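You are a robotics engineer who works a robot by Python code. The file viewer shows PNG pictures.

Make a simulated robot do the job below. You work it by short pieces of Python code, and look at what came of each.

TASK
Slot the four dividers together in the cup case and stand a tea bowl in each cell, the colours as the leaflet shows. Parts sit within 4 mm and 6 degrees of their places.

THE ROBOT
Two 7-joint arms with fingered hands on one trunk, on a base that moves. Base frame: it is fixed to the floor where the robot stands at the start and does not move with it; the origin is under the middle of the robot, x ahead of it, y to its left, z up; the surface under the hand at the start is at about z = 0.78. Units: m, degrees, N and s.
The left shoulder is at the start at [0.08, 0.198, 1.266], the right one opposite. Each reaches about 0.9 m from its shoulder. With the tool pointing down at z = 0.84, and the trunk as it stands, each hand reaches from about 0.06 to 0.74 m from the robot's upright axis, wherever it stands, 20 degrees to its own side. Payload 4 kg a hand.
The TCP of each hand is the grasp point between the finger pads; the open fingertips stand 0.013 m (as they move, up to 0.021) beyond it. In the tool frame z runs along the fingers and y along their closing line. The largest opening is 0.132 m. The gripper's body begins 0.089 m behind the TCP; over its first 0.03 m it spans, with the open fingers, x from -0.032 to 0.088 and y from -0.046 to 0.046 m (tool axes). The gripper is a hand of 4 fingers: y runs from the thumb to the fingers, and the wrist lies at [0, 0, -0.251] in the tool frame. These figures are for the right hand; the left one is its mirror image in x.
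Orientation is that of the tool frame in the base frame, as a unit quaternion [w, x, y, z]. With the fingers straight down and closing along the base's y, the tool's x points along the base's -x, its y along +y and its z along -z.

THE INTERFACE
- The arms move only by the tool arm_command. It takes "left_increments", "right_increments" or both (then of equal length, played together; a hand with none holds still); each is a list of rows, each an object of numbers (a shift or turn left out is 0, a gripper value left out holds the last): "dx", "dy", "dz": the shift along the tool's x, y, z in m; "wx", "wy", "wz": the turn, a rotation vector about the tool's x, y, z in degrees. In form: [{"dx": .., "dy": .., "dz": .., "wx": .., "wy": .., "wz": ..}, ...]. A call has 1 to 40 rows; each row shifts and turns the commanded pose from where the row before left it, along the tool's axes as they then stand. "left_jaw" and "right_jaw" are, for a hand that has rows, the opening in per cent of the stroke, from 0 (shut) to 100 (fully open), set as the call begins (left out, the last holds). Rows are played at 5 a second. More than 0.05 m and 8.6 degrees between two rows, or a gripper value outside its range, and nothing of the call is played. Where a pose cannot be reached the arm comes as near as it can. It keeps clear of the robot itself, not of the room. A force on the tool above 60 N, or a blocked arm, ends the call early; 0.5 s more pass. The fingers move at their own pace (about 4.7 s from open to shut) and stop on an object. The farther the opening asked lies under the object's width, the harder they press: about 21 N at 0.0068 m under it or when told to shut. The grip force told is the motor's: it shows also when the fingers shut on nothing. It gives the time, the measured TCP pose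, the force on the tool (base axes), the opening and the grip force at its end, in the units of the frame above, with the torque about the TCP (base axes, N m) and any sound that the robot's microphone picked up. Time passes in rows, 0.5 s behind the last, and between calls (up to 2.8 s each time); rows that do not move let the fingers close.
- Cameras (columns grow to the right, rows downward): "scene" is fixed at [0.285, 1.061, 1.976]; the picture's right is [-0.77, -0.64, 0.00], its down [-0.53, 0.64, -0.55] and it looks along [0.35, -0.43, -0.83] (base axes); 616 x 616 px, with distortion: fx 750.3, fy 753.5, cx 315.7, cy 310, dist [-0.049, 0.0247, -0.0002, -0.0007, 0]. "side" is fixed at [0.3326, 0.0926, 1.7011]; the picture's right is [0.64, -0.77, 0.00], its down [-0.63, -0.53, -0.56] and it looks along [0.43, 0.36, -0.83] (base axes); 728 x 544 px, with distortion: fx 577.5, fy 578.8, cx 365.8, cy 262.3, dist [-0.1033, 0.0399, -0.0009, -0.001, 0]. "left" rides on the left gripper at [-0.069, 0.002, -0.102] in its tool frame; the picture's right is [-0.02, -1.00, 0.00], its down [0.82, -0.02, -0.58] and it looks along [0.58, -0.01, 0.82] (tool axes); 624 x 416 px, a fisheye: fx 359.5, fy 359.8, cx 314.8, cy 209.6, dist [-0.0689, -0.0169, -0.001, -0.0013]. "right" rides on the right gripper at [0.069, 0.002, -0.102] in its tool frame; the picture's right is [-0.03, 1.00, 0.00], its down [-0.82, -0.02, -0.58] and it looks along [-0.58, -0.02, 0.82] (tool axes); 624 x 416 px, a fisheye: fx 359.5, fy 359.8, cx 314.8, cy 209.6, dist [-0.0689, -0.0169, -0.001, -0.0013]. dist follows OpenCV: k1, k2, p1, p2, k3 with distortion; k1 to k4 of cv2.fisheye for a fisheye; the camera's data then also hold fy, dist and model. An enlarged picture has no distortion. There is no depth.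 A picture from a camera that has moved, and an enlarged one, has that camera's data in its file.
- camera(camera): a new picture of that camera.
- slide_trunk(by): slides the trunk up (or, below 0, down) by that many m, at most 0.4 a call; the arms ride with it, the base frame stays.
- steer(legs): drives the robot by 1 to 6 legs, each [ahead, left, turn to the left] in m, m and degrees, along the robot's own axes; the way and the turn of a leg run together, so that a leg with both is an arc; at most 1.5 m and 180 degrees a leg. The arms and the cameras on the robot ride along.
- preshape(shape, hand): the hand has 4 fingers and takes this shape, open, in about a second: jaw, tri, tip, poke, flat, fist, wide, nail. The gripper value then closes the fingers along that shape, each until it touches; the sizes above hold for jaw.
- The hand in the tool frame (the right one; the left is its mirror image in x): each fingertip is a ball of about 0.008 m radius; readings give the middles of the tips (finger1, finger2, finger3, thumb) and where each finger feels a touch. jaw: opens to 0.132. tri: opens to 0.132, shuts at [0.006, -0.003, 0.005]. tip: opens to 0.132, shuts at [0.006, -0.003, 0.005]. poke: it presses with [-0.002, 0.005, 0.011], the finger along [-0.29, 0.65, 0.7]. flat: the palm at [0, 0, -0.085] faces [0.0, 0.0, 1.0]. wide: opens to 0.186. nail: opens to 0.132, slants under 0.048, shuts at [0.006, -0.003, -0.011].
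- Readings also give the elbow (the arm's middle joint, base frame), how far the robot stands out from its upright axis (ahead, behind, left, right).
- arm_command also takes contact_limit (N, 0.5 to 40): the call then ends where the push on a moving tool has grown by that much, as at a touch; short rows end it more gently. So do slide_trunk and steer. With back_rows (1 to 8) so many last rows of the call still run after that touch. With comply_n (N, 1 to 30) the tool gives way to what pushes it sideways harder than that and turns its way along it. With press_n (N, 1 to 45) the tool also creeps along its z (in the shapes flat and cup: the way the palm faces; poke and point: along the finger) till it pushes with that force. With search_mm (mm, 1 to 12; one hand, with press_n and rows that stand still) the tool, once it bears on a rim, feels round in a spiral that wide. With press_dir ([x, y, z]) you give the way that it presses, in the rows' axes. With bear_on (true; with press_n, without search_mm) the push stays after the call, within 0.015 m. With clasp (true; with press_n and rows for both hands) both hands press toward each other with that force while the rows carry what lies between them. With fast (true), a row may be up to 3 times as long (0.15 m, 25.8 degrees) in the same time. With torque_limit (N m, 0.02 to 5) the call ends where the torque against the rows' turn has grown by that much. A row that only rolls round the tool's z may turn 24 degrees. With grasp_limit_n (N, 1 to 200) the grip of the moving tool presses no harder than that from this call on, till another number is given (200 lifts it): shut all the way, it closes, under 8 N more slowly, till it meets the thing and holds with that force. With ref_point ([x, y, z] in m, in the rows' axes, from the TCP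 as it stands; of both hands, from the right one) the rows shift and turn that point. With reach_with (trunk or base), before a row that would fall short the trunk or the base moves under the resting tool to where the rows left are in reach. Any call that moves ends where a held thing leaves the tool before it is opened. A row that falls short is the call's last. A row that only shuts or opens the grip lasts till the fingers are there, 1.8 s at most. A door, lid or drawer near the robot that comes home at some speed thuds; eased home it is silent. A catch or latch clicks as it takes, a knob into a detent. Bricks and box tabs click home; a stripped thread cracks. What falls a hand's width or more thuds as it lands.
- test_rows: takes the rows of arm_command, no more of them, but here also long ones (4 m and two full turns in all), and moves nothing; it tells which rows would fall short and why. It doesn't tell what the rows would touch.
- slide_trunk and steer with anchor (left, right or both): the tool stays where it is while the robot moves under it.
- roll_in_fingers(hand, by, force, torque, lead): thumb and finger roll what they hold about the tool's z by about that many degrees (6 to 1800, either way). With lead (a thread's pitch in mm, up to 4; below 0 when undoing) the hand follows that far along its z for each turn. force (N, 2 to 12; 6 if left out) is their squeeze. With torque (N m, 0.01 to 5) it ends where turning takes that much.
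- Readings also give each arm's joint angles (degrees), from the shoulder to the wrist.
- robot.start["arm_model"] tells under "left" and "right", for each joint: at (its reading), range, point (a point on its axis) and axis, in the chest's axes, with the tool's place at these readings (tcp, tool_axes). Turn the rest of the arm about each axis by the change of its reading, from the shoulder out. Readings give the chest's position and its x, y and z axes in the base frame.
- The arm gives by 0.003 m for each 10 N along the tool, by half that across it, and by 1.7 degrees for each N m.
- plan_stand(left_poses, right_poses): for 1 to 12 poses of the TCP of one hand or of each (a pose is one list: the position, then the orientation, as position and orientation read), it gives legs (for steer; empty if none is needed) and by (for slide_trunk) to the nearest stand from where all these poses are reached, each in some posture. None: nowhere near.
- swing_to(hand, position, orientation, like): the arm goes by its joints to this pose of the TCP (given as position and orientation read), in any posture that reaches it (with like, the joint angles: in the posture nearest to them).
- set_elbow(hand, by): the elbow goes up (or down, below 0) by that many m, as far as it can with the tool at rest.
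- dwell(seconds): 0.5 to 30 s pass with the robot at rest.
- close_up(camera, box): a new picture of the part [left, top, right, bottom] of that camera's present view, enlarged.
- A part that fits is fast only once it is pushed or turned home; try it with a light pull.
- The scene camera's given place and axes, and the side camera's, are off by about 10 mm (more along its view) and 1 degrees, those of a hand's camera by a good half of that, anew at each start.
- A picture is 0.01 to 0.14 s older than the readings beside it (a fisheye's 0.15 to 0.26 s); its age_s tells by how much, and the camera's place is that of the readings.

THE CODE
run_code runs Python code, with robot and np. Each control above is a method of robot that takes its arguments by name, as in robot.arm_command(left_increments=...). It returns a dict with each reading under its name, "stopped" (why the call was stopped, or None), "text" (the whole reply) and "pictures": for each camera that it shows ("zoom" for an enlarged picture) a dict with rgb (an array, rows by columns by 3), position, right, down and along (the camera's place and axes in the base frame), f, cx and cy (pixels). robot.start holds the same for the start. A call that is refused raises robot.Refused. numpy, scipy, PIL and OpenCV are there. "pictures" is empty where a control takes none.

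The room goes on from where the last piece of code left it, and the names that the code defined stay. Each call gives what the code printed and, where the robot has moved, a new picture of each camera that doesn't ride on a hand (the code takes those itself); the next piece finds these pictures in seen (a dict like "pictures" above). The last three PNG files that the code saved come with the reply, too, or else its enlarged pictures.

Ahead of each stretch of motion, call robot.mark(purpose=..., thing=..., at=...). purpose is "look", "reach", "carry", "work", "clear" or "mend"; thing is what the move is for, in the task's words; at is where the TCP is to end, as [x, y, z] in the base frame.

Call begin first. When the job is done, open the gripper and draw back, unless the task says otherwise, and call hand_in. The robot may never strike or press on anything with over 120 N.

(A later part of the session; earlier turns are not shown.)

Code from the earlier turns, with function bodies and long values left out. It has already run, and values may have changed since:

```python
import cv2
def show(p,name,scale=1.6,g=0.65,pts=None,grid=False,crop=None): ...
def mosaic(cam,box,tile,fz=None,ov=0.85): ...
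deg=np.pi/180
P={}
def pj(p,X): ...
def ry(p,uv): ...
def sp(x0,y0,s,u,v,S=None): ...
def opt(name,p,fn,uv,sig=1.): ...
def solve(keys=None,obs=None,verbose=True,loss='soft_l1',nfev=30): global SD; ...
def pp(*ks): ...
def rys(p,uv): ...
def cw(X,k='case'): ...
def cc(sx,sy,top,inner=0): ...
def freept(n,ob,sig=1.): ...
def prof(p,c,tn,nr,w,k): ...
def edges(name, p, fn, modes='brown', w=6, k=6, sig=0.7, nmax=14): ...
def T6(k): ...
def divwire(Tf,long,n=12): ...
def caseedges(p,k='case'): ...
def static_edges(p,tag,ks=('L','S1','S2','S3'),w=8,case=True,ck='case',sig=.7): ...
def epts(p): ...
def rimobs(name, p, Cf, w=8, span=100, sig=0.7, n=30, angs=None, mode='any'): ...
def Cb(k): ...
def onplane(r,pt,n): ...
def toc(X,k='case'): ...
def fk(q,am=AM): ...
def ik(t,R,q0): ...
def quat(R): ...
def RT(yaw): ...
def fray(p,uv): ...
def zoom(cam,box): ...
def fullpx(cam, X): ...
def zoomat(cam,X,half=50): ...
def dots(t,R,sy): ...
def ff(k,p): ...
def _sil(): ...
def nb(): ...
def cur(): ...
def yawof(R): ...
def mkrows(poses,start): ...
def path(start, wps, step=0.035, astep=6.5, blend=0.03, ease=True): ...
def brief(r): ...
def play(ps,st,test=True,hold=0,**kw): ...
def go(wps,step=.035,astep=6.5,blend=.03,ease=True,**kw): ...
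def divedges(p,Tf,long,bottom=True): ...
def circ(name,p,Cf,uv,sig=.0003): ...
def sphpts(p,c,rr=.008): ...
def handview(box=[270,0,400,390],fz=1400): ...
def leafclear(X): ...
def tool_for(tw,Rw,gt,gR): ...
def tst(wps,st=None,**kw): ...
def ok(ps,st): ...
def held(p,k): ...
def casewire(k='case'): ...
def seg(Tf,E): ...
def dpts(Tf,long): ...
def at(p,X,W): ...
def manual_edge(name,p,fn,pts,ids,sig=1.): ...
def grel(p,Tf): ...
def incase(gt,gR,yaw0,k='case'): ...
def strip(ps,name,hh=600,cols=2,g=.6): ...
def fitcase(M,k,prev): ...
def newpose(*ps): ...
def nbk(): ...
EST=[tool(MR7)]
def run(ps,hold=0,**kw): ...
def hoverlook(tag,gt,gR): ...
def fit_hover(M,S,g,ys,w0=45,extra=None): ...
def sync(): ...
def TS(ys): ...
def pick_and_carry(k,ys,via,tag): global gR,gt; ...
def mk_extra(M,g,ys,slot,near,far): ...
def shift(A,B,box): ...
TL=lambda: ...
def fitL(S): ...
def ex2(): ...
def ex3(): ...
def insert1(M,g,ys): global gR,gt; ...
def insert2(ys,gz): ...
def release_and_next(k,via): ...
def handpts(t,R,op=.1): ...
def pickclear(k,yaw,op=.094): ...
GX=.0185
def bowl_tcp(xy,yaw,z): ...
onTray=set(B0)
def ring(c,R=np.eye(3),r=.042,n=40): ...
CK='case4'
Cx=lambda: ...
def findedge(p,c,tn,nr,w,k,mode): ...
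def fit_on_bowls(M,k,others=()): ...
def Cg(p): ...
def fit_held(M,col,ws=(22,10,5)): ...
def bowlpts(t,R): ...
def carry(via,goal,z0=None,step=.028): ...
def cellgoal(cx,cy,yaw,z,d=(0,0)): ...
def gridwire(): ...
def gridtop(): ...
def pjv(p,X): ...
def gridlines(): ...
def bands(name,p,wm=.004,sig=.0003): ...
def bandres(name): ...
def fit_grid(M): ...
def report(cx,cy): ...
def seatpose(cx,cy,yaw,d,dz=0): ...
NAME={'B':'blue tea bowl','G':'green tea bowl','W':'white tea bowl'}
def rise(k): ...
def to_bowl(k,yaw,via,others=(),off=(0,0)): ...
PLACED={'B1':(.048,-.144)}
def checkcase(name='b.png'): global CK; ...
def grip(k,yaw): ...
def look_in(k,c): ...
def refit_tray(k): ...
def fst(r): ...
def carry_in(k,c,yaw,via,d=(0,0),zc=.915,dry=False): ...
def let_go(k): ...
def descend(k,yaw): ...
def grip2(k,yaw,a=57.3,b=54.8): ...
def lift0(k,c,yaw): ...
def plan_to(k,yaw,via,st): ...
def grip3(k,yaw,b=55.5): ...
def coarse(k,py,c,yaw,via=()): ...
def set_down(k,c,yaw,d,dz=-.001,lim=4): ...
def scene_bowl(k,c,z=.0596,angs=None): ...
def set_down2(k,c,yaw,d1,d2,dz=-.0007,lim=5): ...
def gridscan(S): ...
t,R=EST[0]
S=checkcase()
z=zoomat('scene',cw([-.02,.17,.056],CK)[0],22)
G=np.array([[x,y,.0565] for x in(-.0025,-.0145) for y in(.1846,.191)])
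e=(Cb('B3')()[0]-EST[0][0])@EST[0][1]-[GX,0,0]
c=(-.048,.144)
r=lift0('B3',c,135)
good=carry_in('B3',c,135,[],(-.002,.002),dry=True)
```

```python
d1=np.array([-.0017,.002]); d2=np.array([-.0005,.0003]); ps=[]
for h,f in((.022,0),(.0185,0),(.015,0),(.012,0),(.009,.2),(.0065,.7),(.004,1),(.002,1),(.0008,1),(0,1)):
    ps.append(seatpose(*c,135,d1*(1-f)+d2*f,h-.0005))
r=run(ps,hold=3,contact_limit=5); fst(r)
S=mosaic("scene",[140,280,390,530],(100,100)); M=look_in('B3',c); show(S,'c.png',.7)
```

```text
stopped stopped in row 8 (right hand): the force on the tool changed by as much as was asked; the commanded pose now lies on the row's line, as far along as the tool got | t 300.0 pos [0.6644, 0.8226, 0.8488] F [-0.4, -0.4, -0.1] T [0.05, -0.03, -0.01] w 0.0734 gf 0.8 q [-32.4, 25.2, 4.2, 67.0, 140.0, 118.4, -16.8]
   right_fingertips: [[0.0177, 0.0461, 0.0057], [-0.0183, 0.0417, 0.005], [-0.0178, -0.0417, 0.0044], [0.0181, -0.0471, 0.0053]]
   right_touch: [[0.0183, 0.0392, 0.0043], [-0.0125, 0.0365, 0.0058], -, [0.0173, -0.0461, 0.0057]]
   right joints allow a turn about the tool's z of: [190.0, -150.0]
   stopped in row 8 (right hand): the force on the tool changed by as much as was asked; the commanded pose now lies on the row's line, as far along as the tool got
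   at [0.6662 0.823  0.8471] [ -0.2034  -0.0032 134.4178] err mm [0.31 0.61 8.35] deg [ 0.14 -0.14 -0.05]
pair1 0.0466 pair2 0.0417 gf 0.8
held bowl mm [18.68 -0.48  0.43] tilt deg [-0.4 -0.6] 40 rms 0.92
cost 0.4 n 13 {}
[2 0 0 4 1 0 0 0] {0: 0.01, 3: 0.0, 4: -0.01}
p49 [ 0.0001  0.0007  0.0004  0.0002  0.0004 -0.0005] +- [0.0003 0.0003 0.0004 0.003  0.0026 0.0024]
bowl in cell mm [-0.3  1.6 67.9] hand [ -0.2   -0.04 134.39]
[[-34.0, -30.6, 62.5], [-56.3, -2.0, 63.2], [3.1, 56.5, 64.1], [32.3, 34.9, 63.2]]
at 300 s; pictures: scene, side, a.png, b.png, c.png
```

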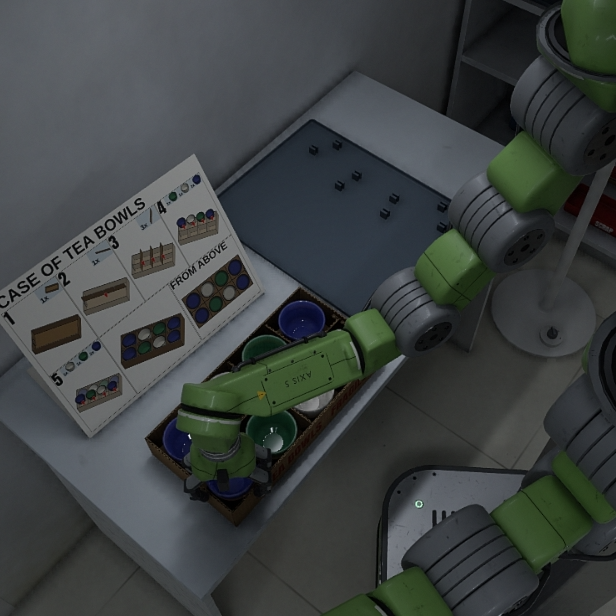

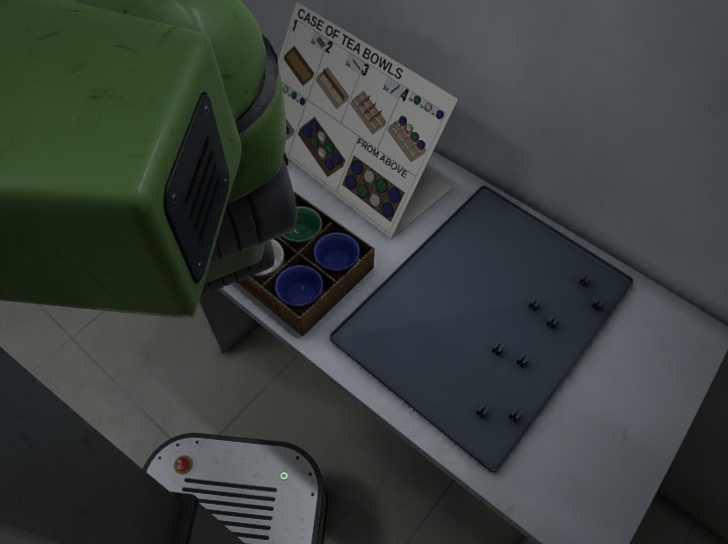

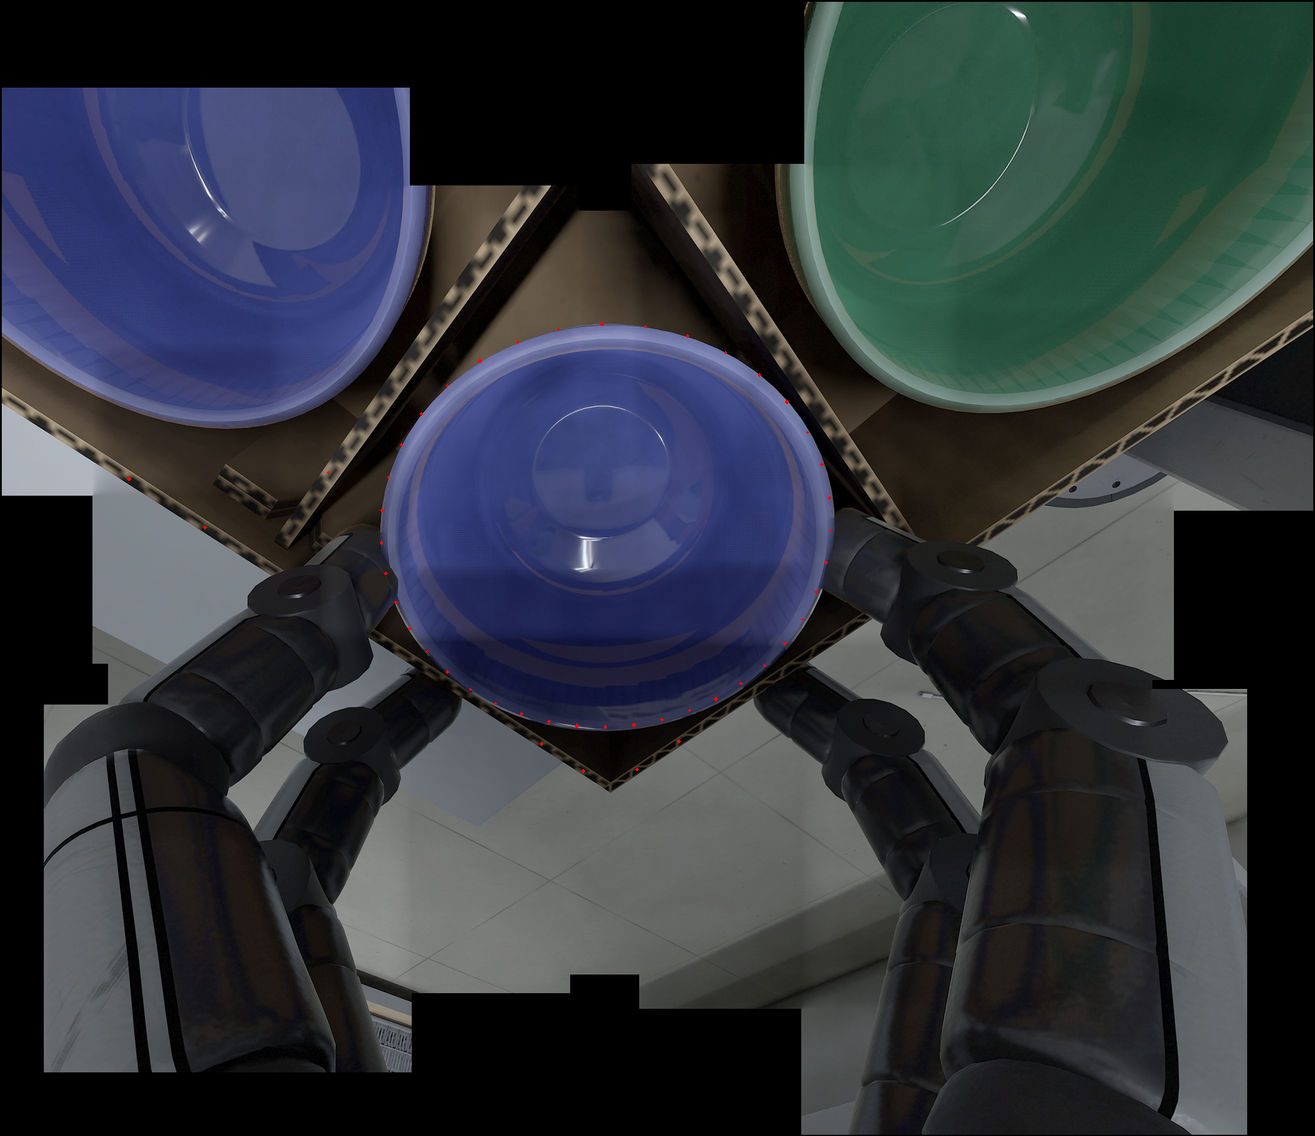

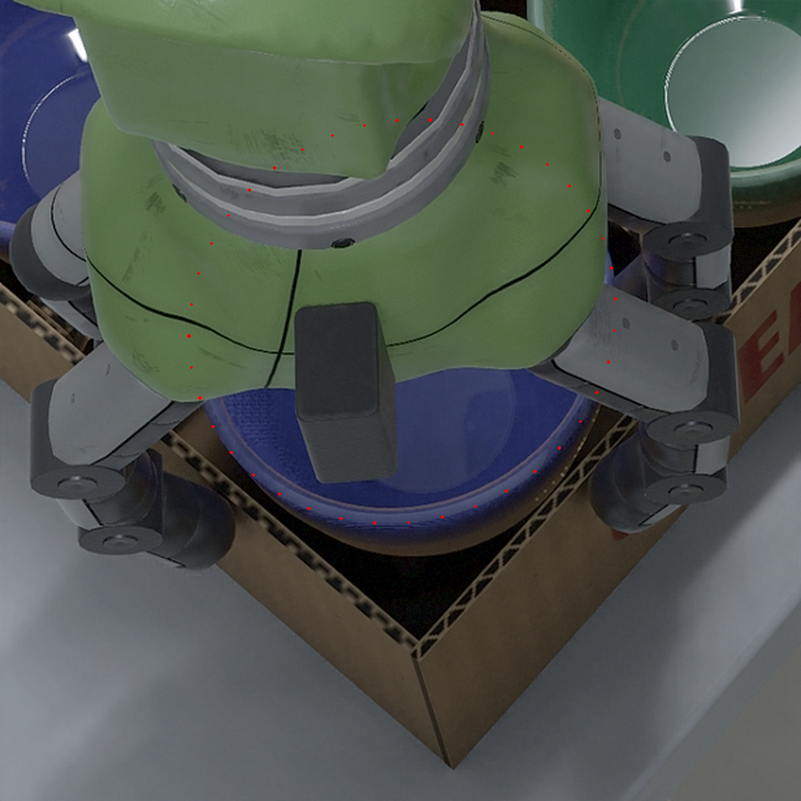

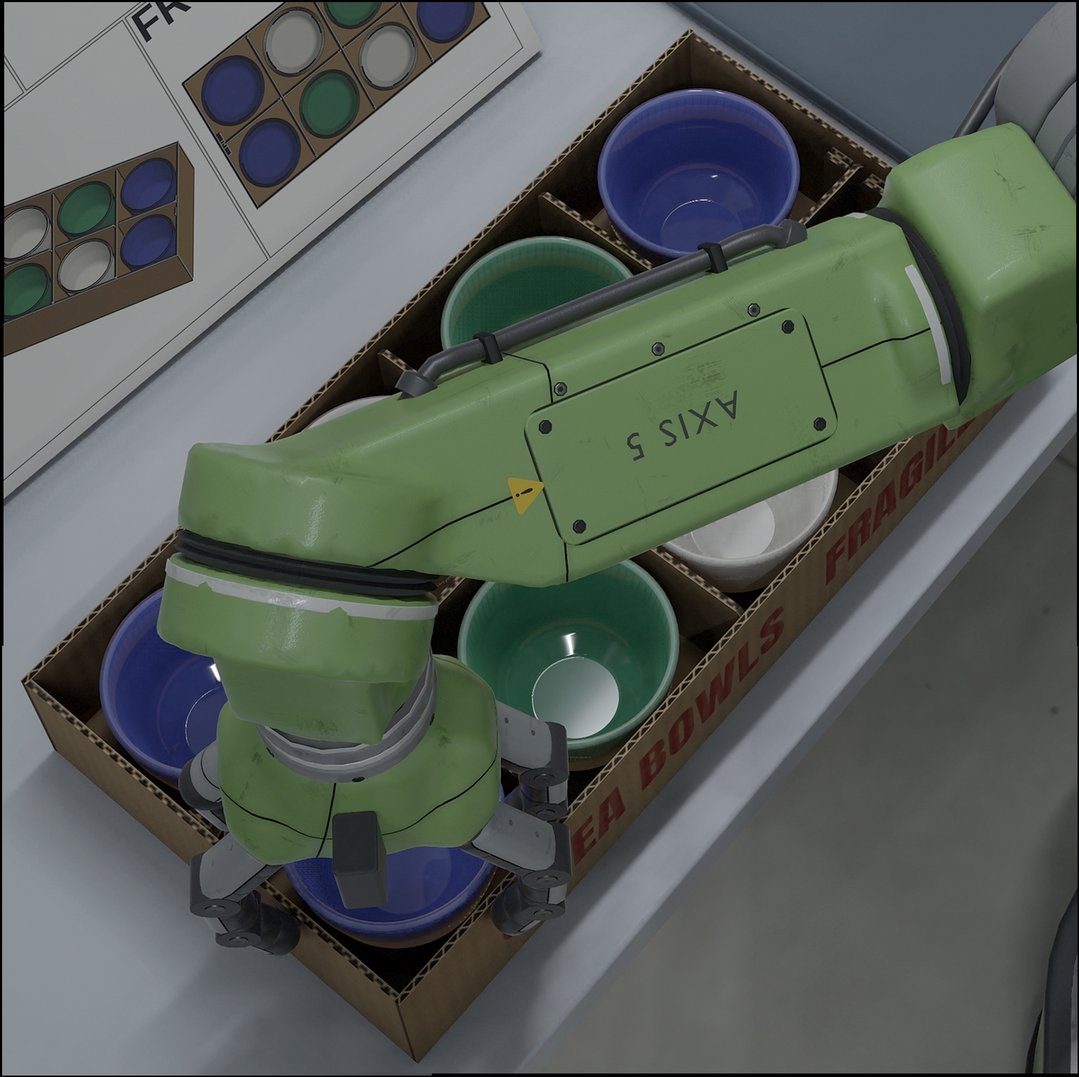

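```python
d2=(.0002,-.0005)
ps=[seatpose(*c,133.3,(0,.0005),.0085),seatpose(*c,132.7,d2,.008)]+[seatpose(*c,132.7,d2,h) for h in(.0068,.0055,.0042,.003,.002,.001,0,-.0005)]
r=run(ps,hold=3,contact_limit=6); fst(r)
M=look_in('B3',c)
```

```text
stopped None | t 303.1 pos [0.6671, 0.8215, 0.8423] F [-0.9, 2.7, 1.4] T [0.06, 0.03, 0.03] w 0.0734 gf 1.1 q [-31.9, 25.4, 3.5, 66.4, 141.0, 117.1, -14.4]
   right_mean force: [-1.19, 2.38, 1.18]
   right_fingertips: [[0.0177, 0.0461, 0.0057], [-0.0183, 0.0417, 0.005], [-0.0186, -0.0429, 0.0052], [0.0188, -0.0474, 0.0046]]
   right_touch: [[0.0176, 0.0418, 0.003], [-0.0143, 0.0367, 0.0054], [-0.0141, -0.039, 0.0046], [0.0183, -0.0407, 0.0005]]
   right joints allow a turn about the tool's z of: [180.0, -160.0]
   at [0.6678 0.8211 0.84  ] [  0.2368  -0.1417 132.3577] err mm [ 0.55 -1.04  1.22] deg [-0.05  0.27  0.19]
pair1 0.0468 pair2 0.0423 gf 1.1
held bowl mm [18.93 -0.79  0.28] tilt deg [ 0.9 -0.1] 39 rms 0.85
cost 1.2 n 13 {}
[3 0 0 3 1 0 0 0] {0: -0.02, 3: -0.02, 4: -0.04}
p50 [-0.0008  0.0007  0.0011  0.0004  0.0001  0.0003] +- [0.0003 0.0004 0.0003 0.0026 0.0026 0.0023]
bowl in cell mm [ 0.4 -0.7 61.5] hand [  0.22  -0.16 132.36]
[[-34.9, -31.8, 56.3], [-56.1, -2.4, 57.1], [5.6, 55.4, 56.5], [34.4, 31.1, 57.0]]
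at 303 s; pictures: scene, side, a.png, b.png
```

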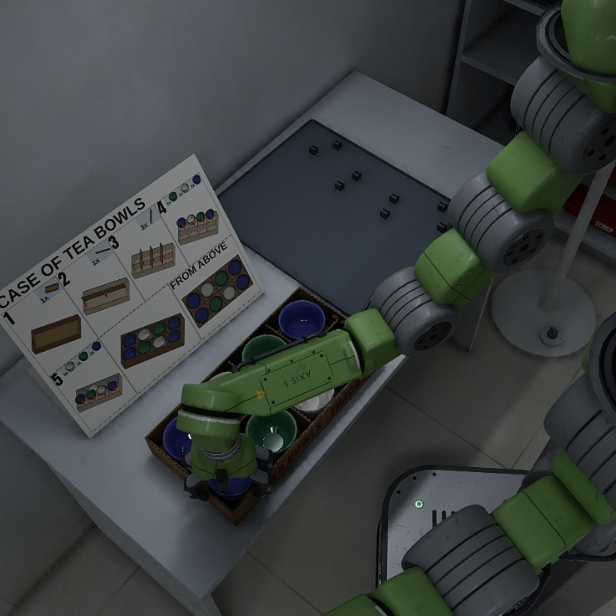

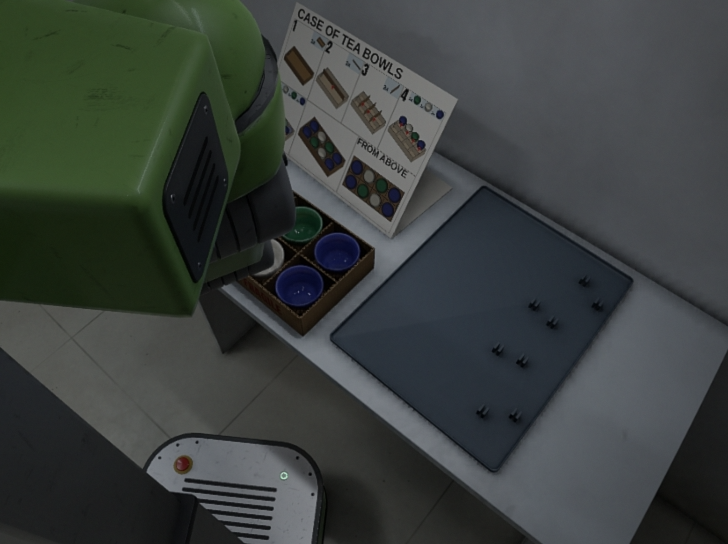

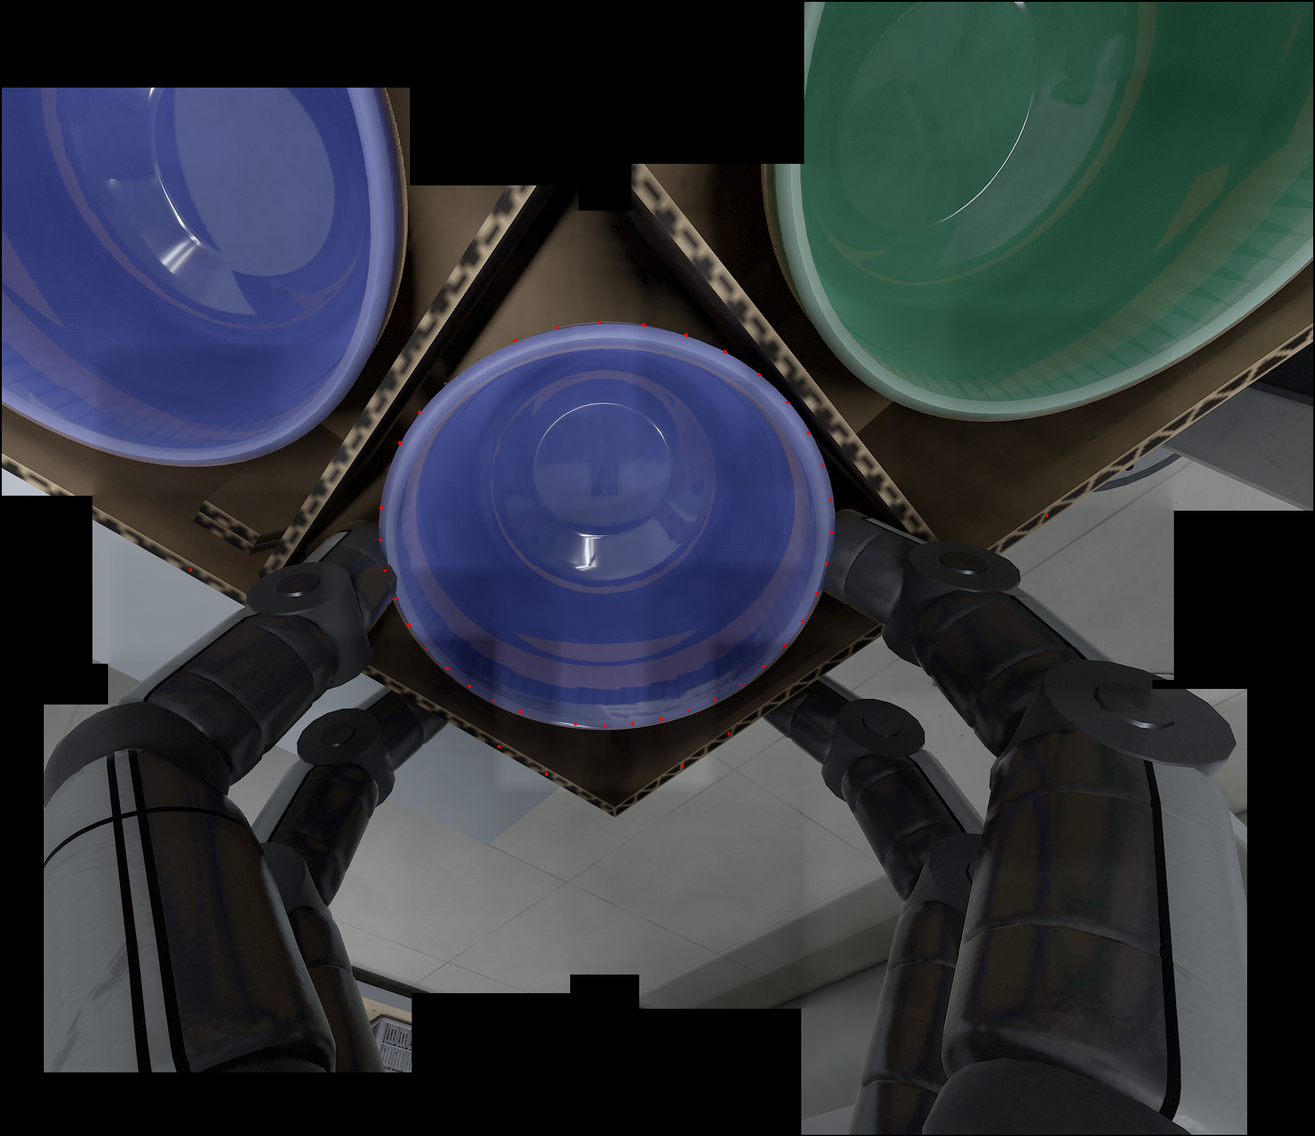

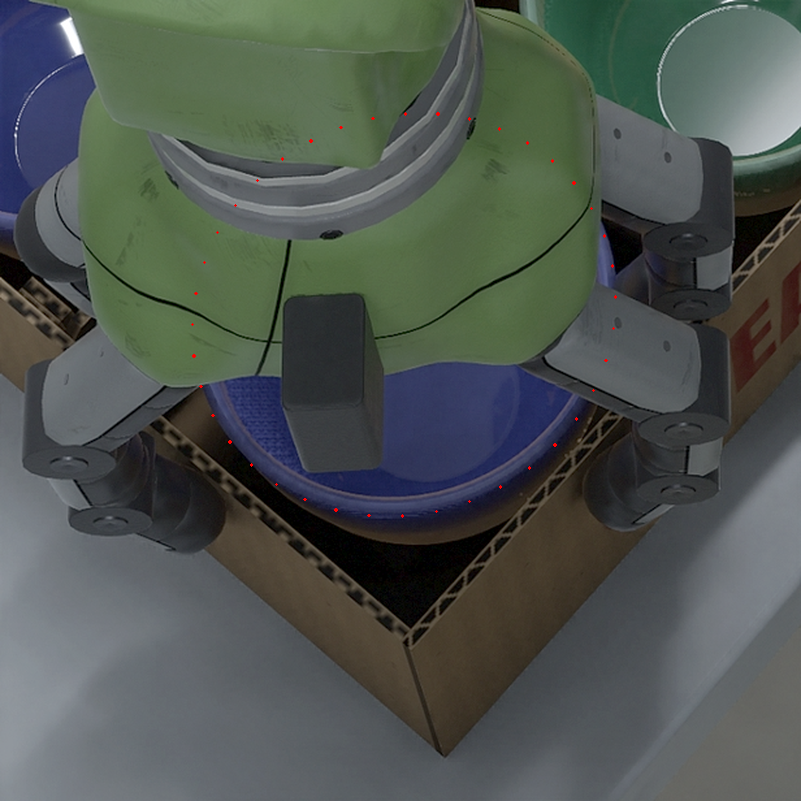

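```python
robot.mark(purpose="clear",thing=NAME['B'],at=[float(EST[0][0][0]),float(EST[0][0][1]),.872])
r=run([],hold=3,right_jaw=59,test=False); fst(r)
r=run([],hold=3,right_jaw=62,test=False); fst(r)
PLACED['B3']=c
M=look_in('B3',c)
for yw in(-.06,-.04,-.02,0):
    pass
X=np.array([[x,.0965+yw*x,.0628] for yw in(-.06,0) for x in np.linspace(-.09,-.02,8)])
show(M,'a.png',.6,pts=pj(M,cw(X,CK)))
```

```text
stopped None | t 304.2 pos [0.6669, 0.8182, 0.8407] F [0.6, 1.6, 1.5] T [0.01, 0.05, 0.04] w 0.0771 gf 0.0 q [-31.9, 25.5, 3.4, 66.1, 140.9, 117.1, -14.5]
   right_mean force: [-0.33, 1.92, 0.9]
   right_fingertips: [[0.0177, 0.0461, 0.0057], [-0.0175, 0.0436, 0.004], [-0.0176, -0.0455, 0.0046], [0.0185, -0.0489, 0.0053]]
   right_touch: [[0.014, 0.0573, -0.0041], -, [-0.0138, -0.0407, 0.0053], [0.0158, -0.051, 0.0032]]
   right joints allow a turn about the tool's z of: [180.0, -160.0]
pair1 0.0475 pair2 0.0446 gf 0.0
stopped None | t 305.6 pos [0.6684, 0.8188, 0.8399] F [3.3, 0.2, 0.5] T [-0.14, 0.13, 0.1] w 0.0794 gf 0.0 q [-31.9, 25.6, 3.4, 65.9, 140.9, 117.2, -14.7]
   right_mean force: [2.39, 0.55, 1.07]
   right_fingertips: [[0.0179, 0.0479, 0.0052], [-0.0171, 0.0453, 0.0044], [-0.0177, -0.0485, 0.0052], [0.019, -0.0503, 0.0051]]
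   right_touch: [[0.0142, 0.0597, -0.0045], -, -, [0.0177, -0.0596, 0.0058]]
   right joints allow a turn about the tool's z of: [180.0, -160.0]
pair1 0.0491 pair2 0.0469 gf 0.0
held bowl mm [17.   -2.27  2.12] tilt deg [ 0.6 -0.6] 35 rms 0.83
cost 0.8 n 13 {}
[3 0 0 4 0 0 0 0] {0: 0.06, 3: -0.01}
p51 [ 0.0011  0.0007 -0.0003 -0.0001 -0.0005  0.0001] +- [0.0007 0.0007 0.0007 0.0029 0.0026 0.0025]
bowl in cell mm [ 1.6 -0.3 57.8] hand [  0.6   -0.06 132.43]
[[-34.5, -35.1, 55.3], [-56.5, -7.7, 56.1], [11.8, 56.6, 54.3], [38.1, 31.0, 54.4]]
at 306 s; pictures: scene, side, b.png, a.png
```

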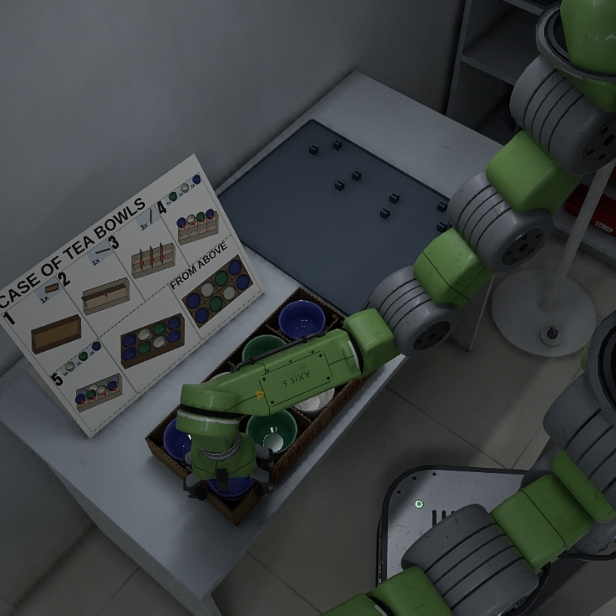

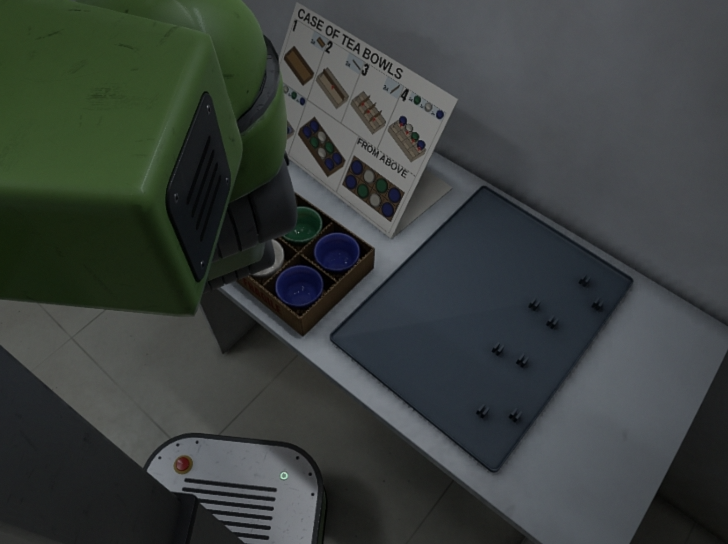

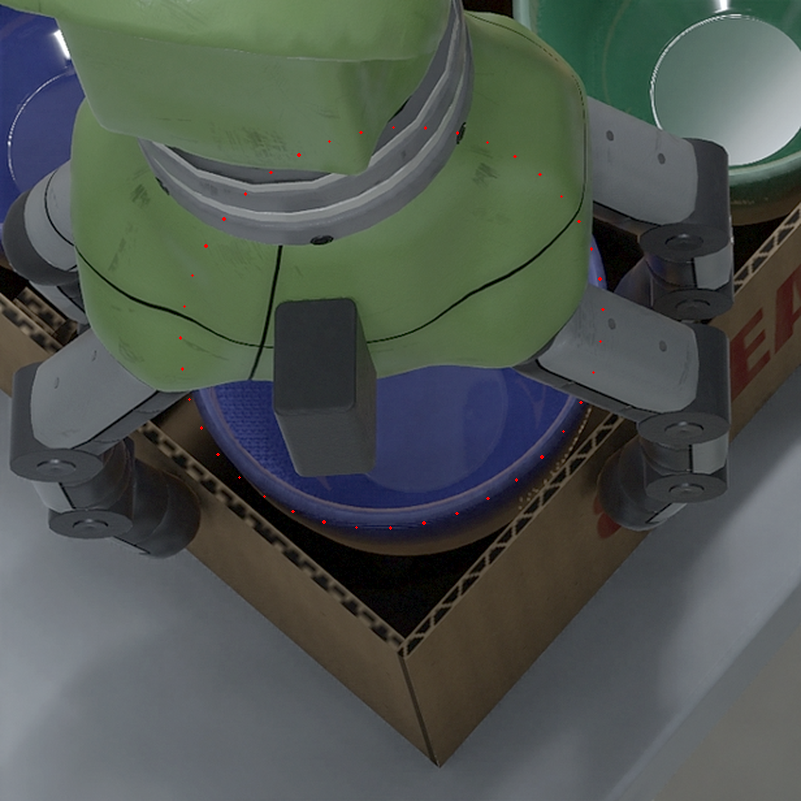

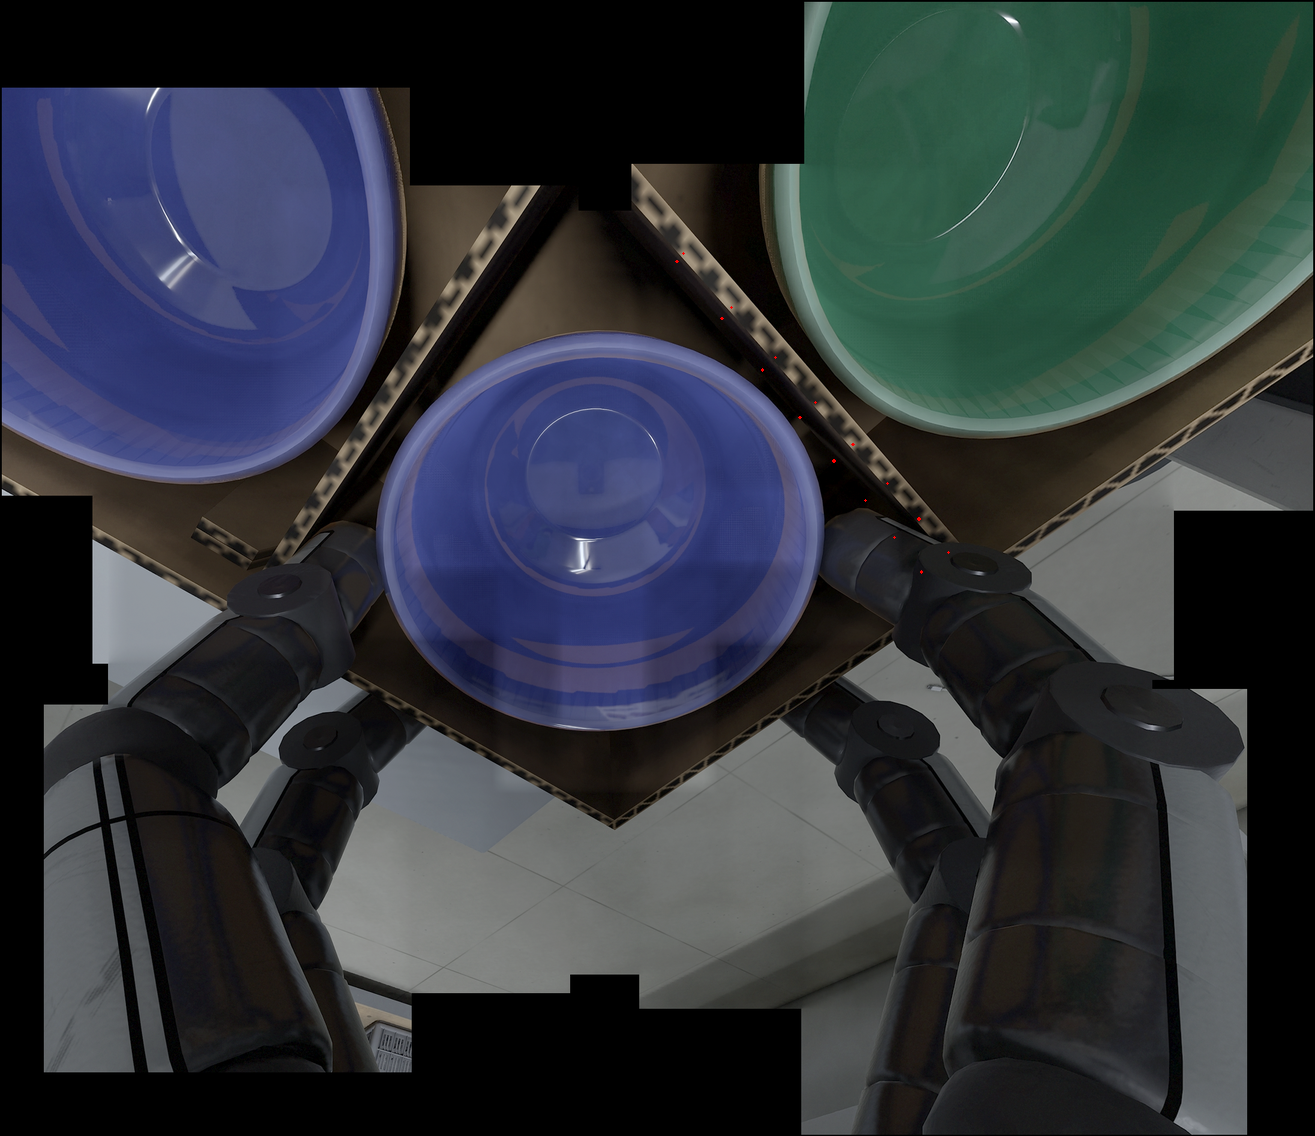

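```python
t,R=sync()
end=np.array([.70,.34,.92])
robot.mark(purpose="clear",thing=NAME['B'],at=[float(x) for x in end])
sh=np.array([.0006,.0005,0])
ps=[(t+[0,0,.002],R),(t+sh*.5+[0,0,.0045],R),(t+sh+[0,0,.008],R),(t+sh+[0,0,.014],R),(t+sh+[0,0,.024],R)]
ps+=path(ps[-1],[(np.r_[t[:2],.895],R),(end,R)],step=.04,blend=.02)
print(len(ps),ok(ps,EST[0]))
r=run(ps,hold=2)
P['grid']=np.array([.1,-96.4,19.5,.4,19.5,96,0])/1000
S=checkcase(); gridscan(S)
```

```text
20 True
stopped None | t 310.2 pos [0.6971, 0.3391, 0.9203] F [-1.3, 0.1, -0.4] T [-0.02, 0.0, 0.02] w 0.0826 gf 0.0 q [41.8, -40.0, 40.0, 113.4, 117.7, 150.4, -111.1]
   right_mean force: [0.24, 0.11, -0.12]
   right_fingertips: [[0.018, 0.0483, 0.0052], [-0.0181, 0.0489, 0.005], [-0.018, -0.049, 0.0053], [0.0187, -0.0498, 0.0048]]
   right joints allow a turn about the tool's z of: [290.0, 0.0]
   at [0.6973 0.3395 0.9191] [  0.3931  -0.1191 132.2248] err mm [-2.65 -0.47 -0.87] deg [ 0.19 -0.14 -0.22]
case14 [ 0.7265  0.6644  0.7792 -0.0084] moved mm [-0.111  -0.2791 -0.0007  0.877 ] rms 0.7273493315075079 71
grid [  0.1 -96.4  18.7   0.5  17.5  96.9   3.6]
B1 off mm [1.4 0.7] n 40 med 0.46
G1 off mm [ 2.1 -0.5] n 40 med 0.69
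W2 off mm [2.2 0. ] n 40 med 1.31
B2 off mm [-1.7  1. ] n 38 med 0.68
B4 off mm [-0.   1.2] n 40 med 0.4
W1 off mm [-1.3  1.5] n 40 med 0.4
G2 off mm [-1.8  2.2] n 38 med 0.54
B3 off mm [ 0.9 -0.4] n 38 med 0.66
[10 12 27  3  7  6  2  5] grid [  0.1 -96.4  18.9   0.4  18.6  96.9   3.5]
at 310 s; pictures: scene, side, b.png
```

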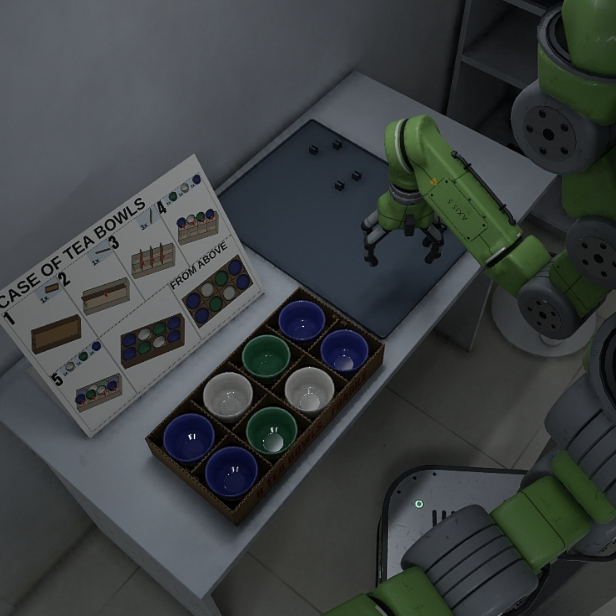

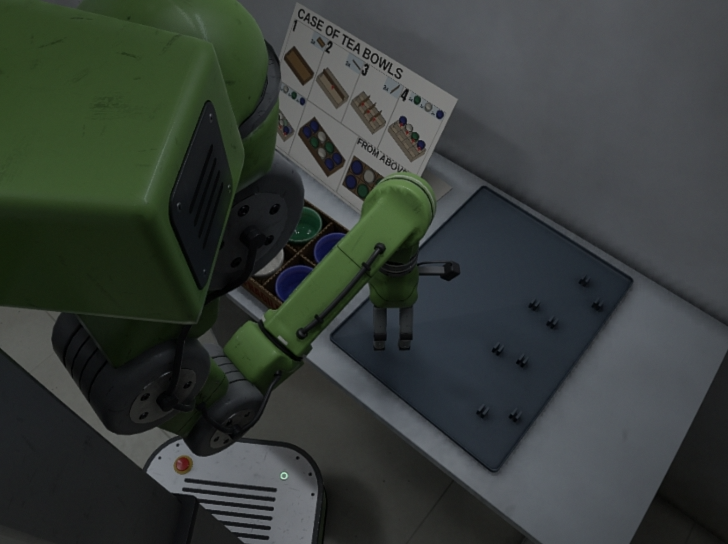

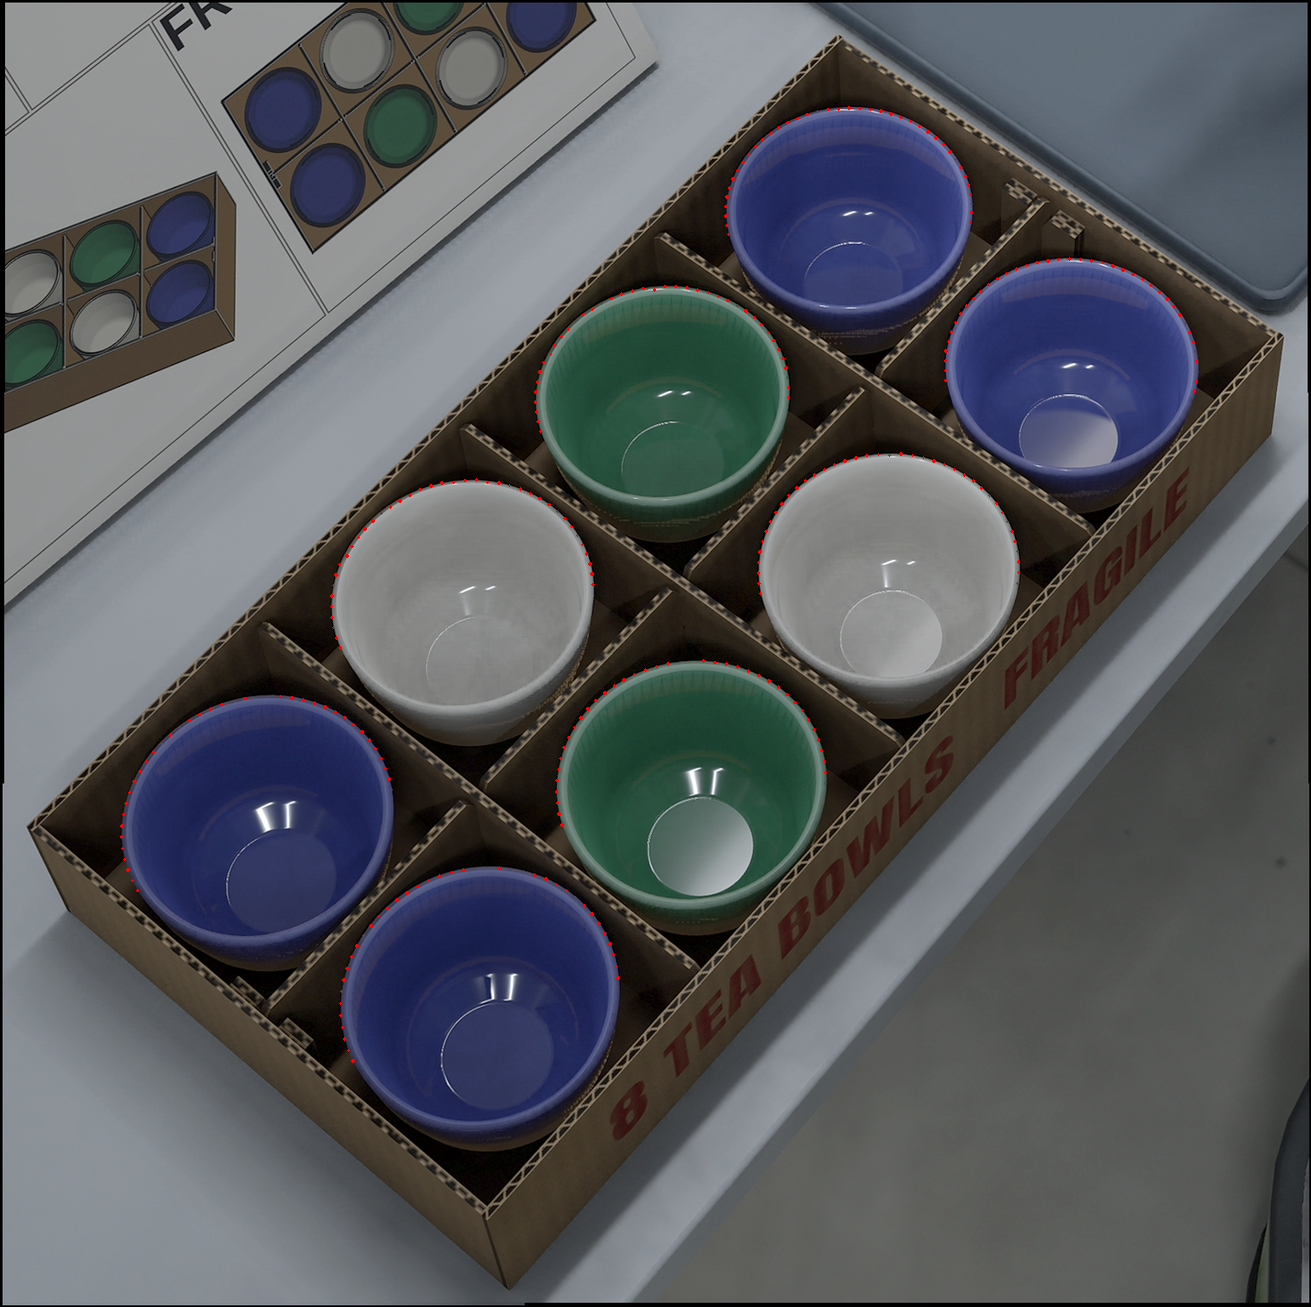

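```python
L=mosaic("scene",[0,140,280,440],(100,100)); show(L,'a.png',.75)
from PIL import Image
ims=[zoomat('scene',cw([0,y,.063],CK)[0],14)['rgb'] for y in(.186,.096,0,-.096,-.186)]
Image.fromarray(np.concatenate([cv2.resize(i,(330,330)) for i in ims],1)).save('b.png')
p=robot.camera(camera='right')['pictures']['right']; Image.fromarray(p['rgb']).save('c.png')
```

```text
at 310 s; pictures: a.png, b.png, c.png
```

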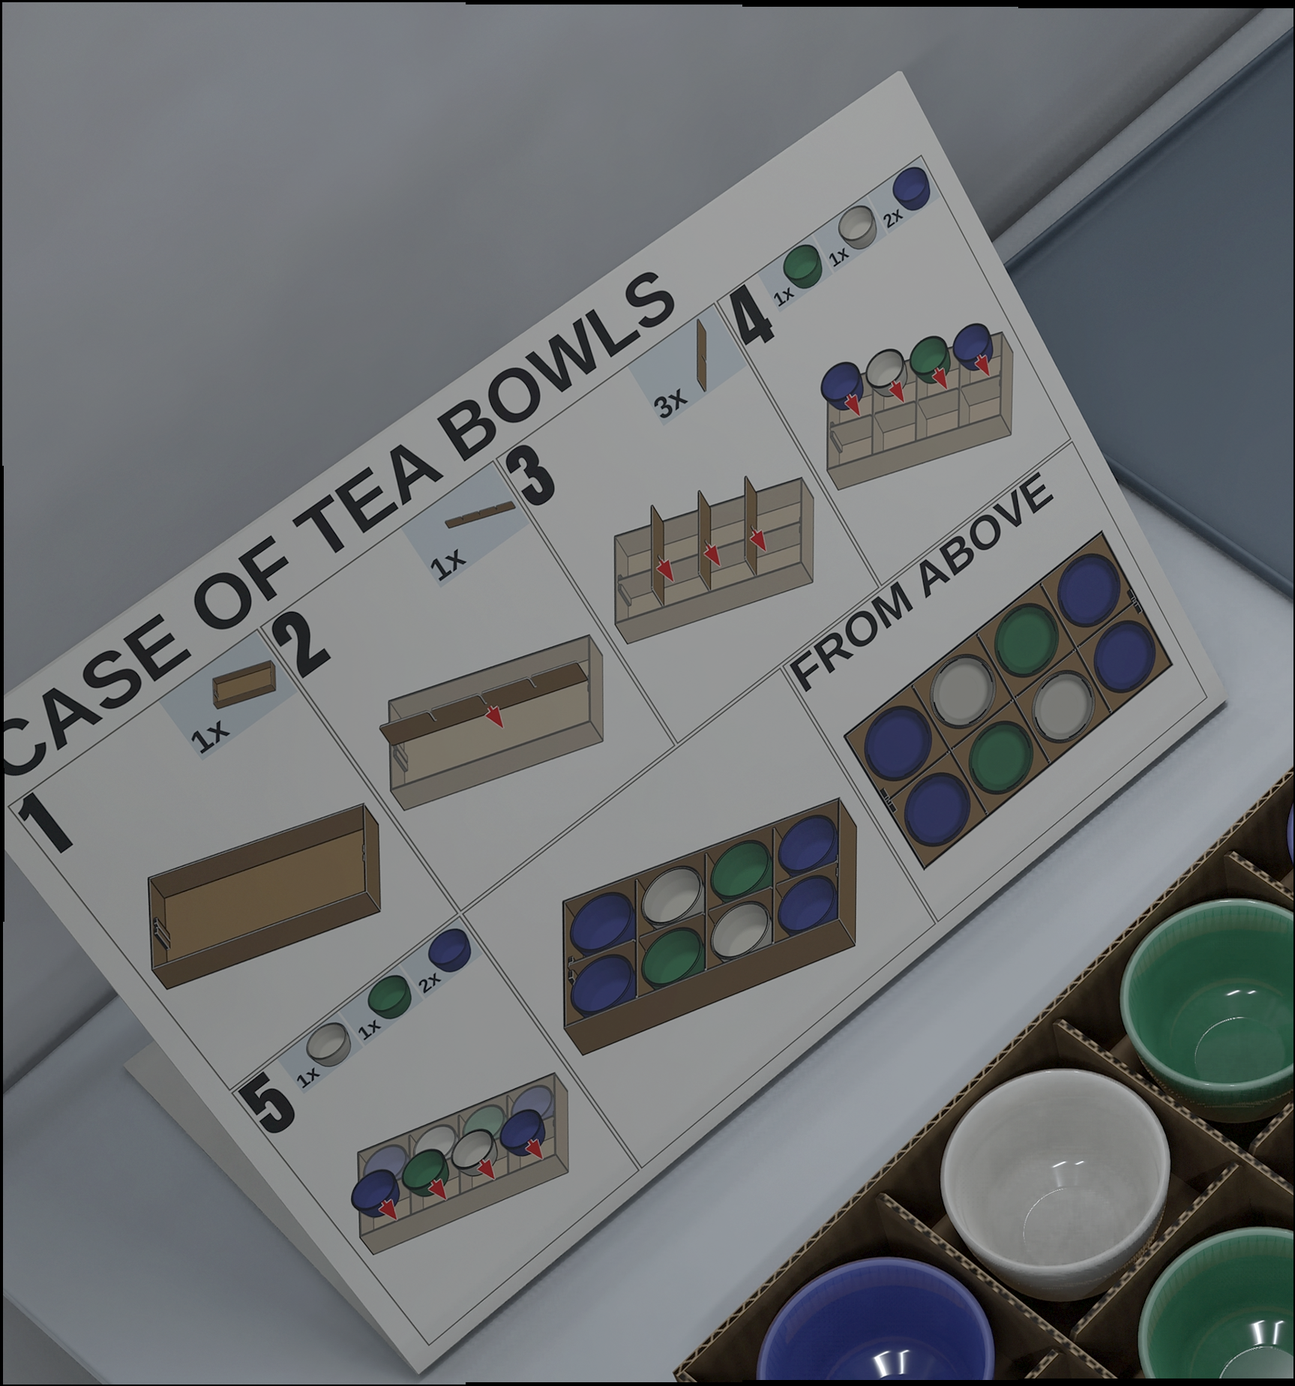

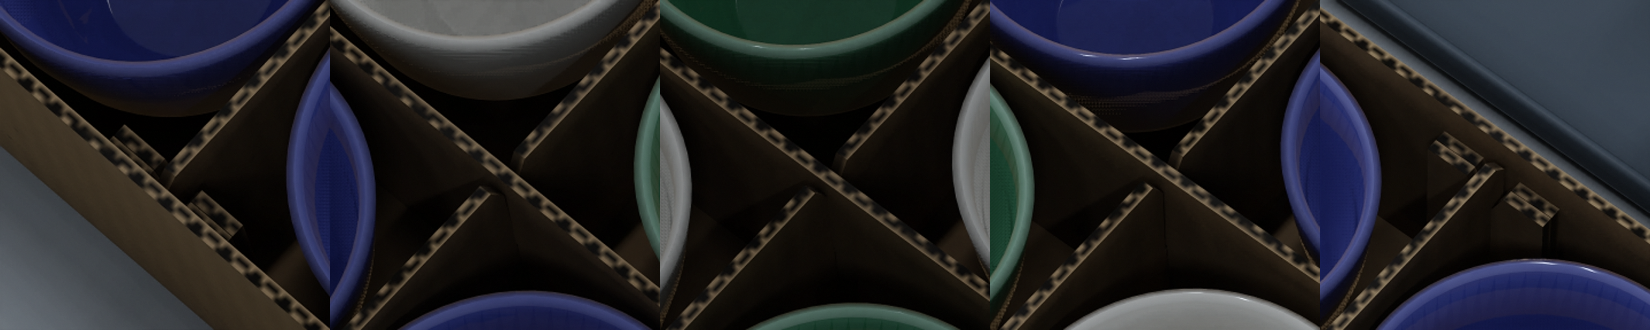

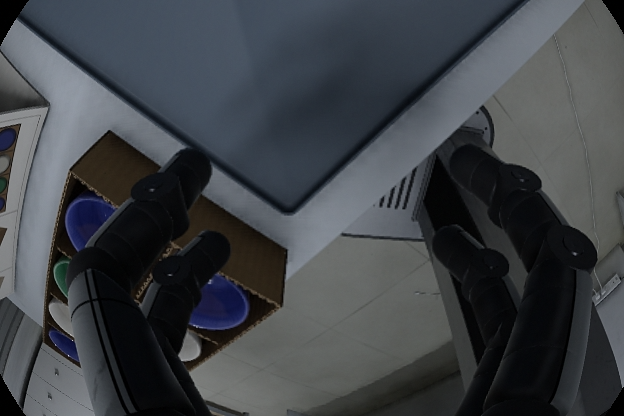

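Request:
hand_in()

```text
Handed in.
```

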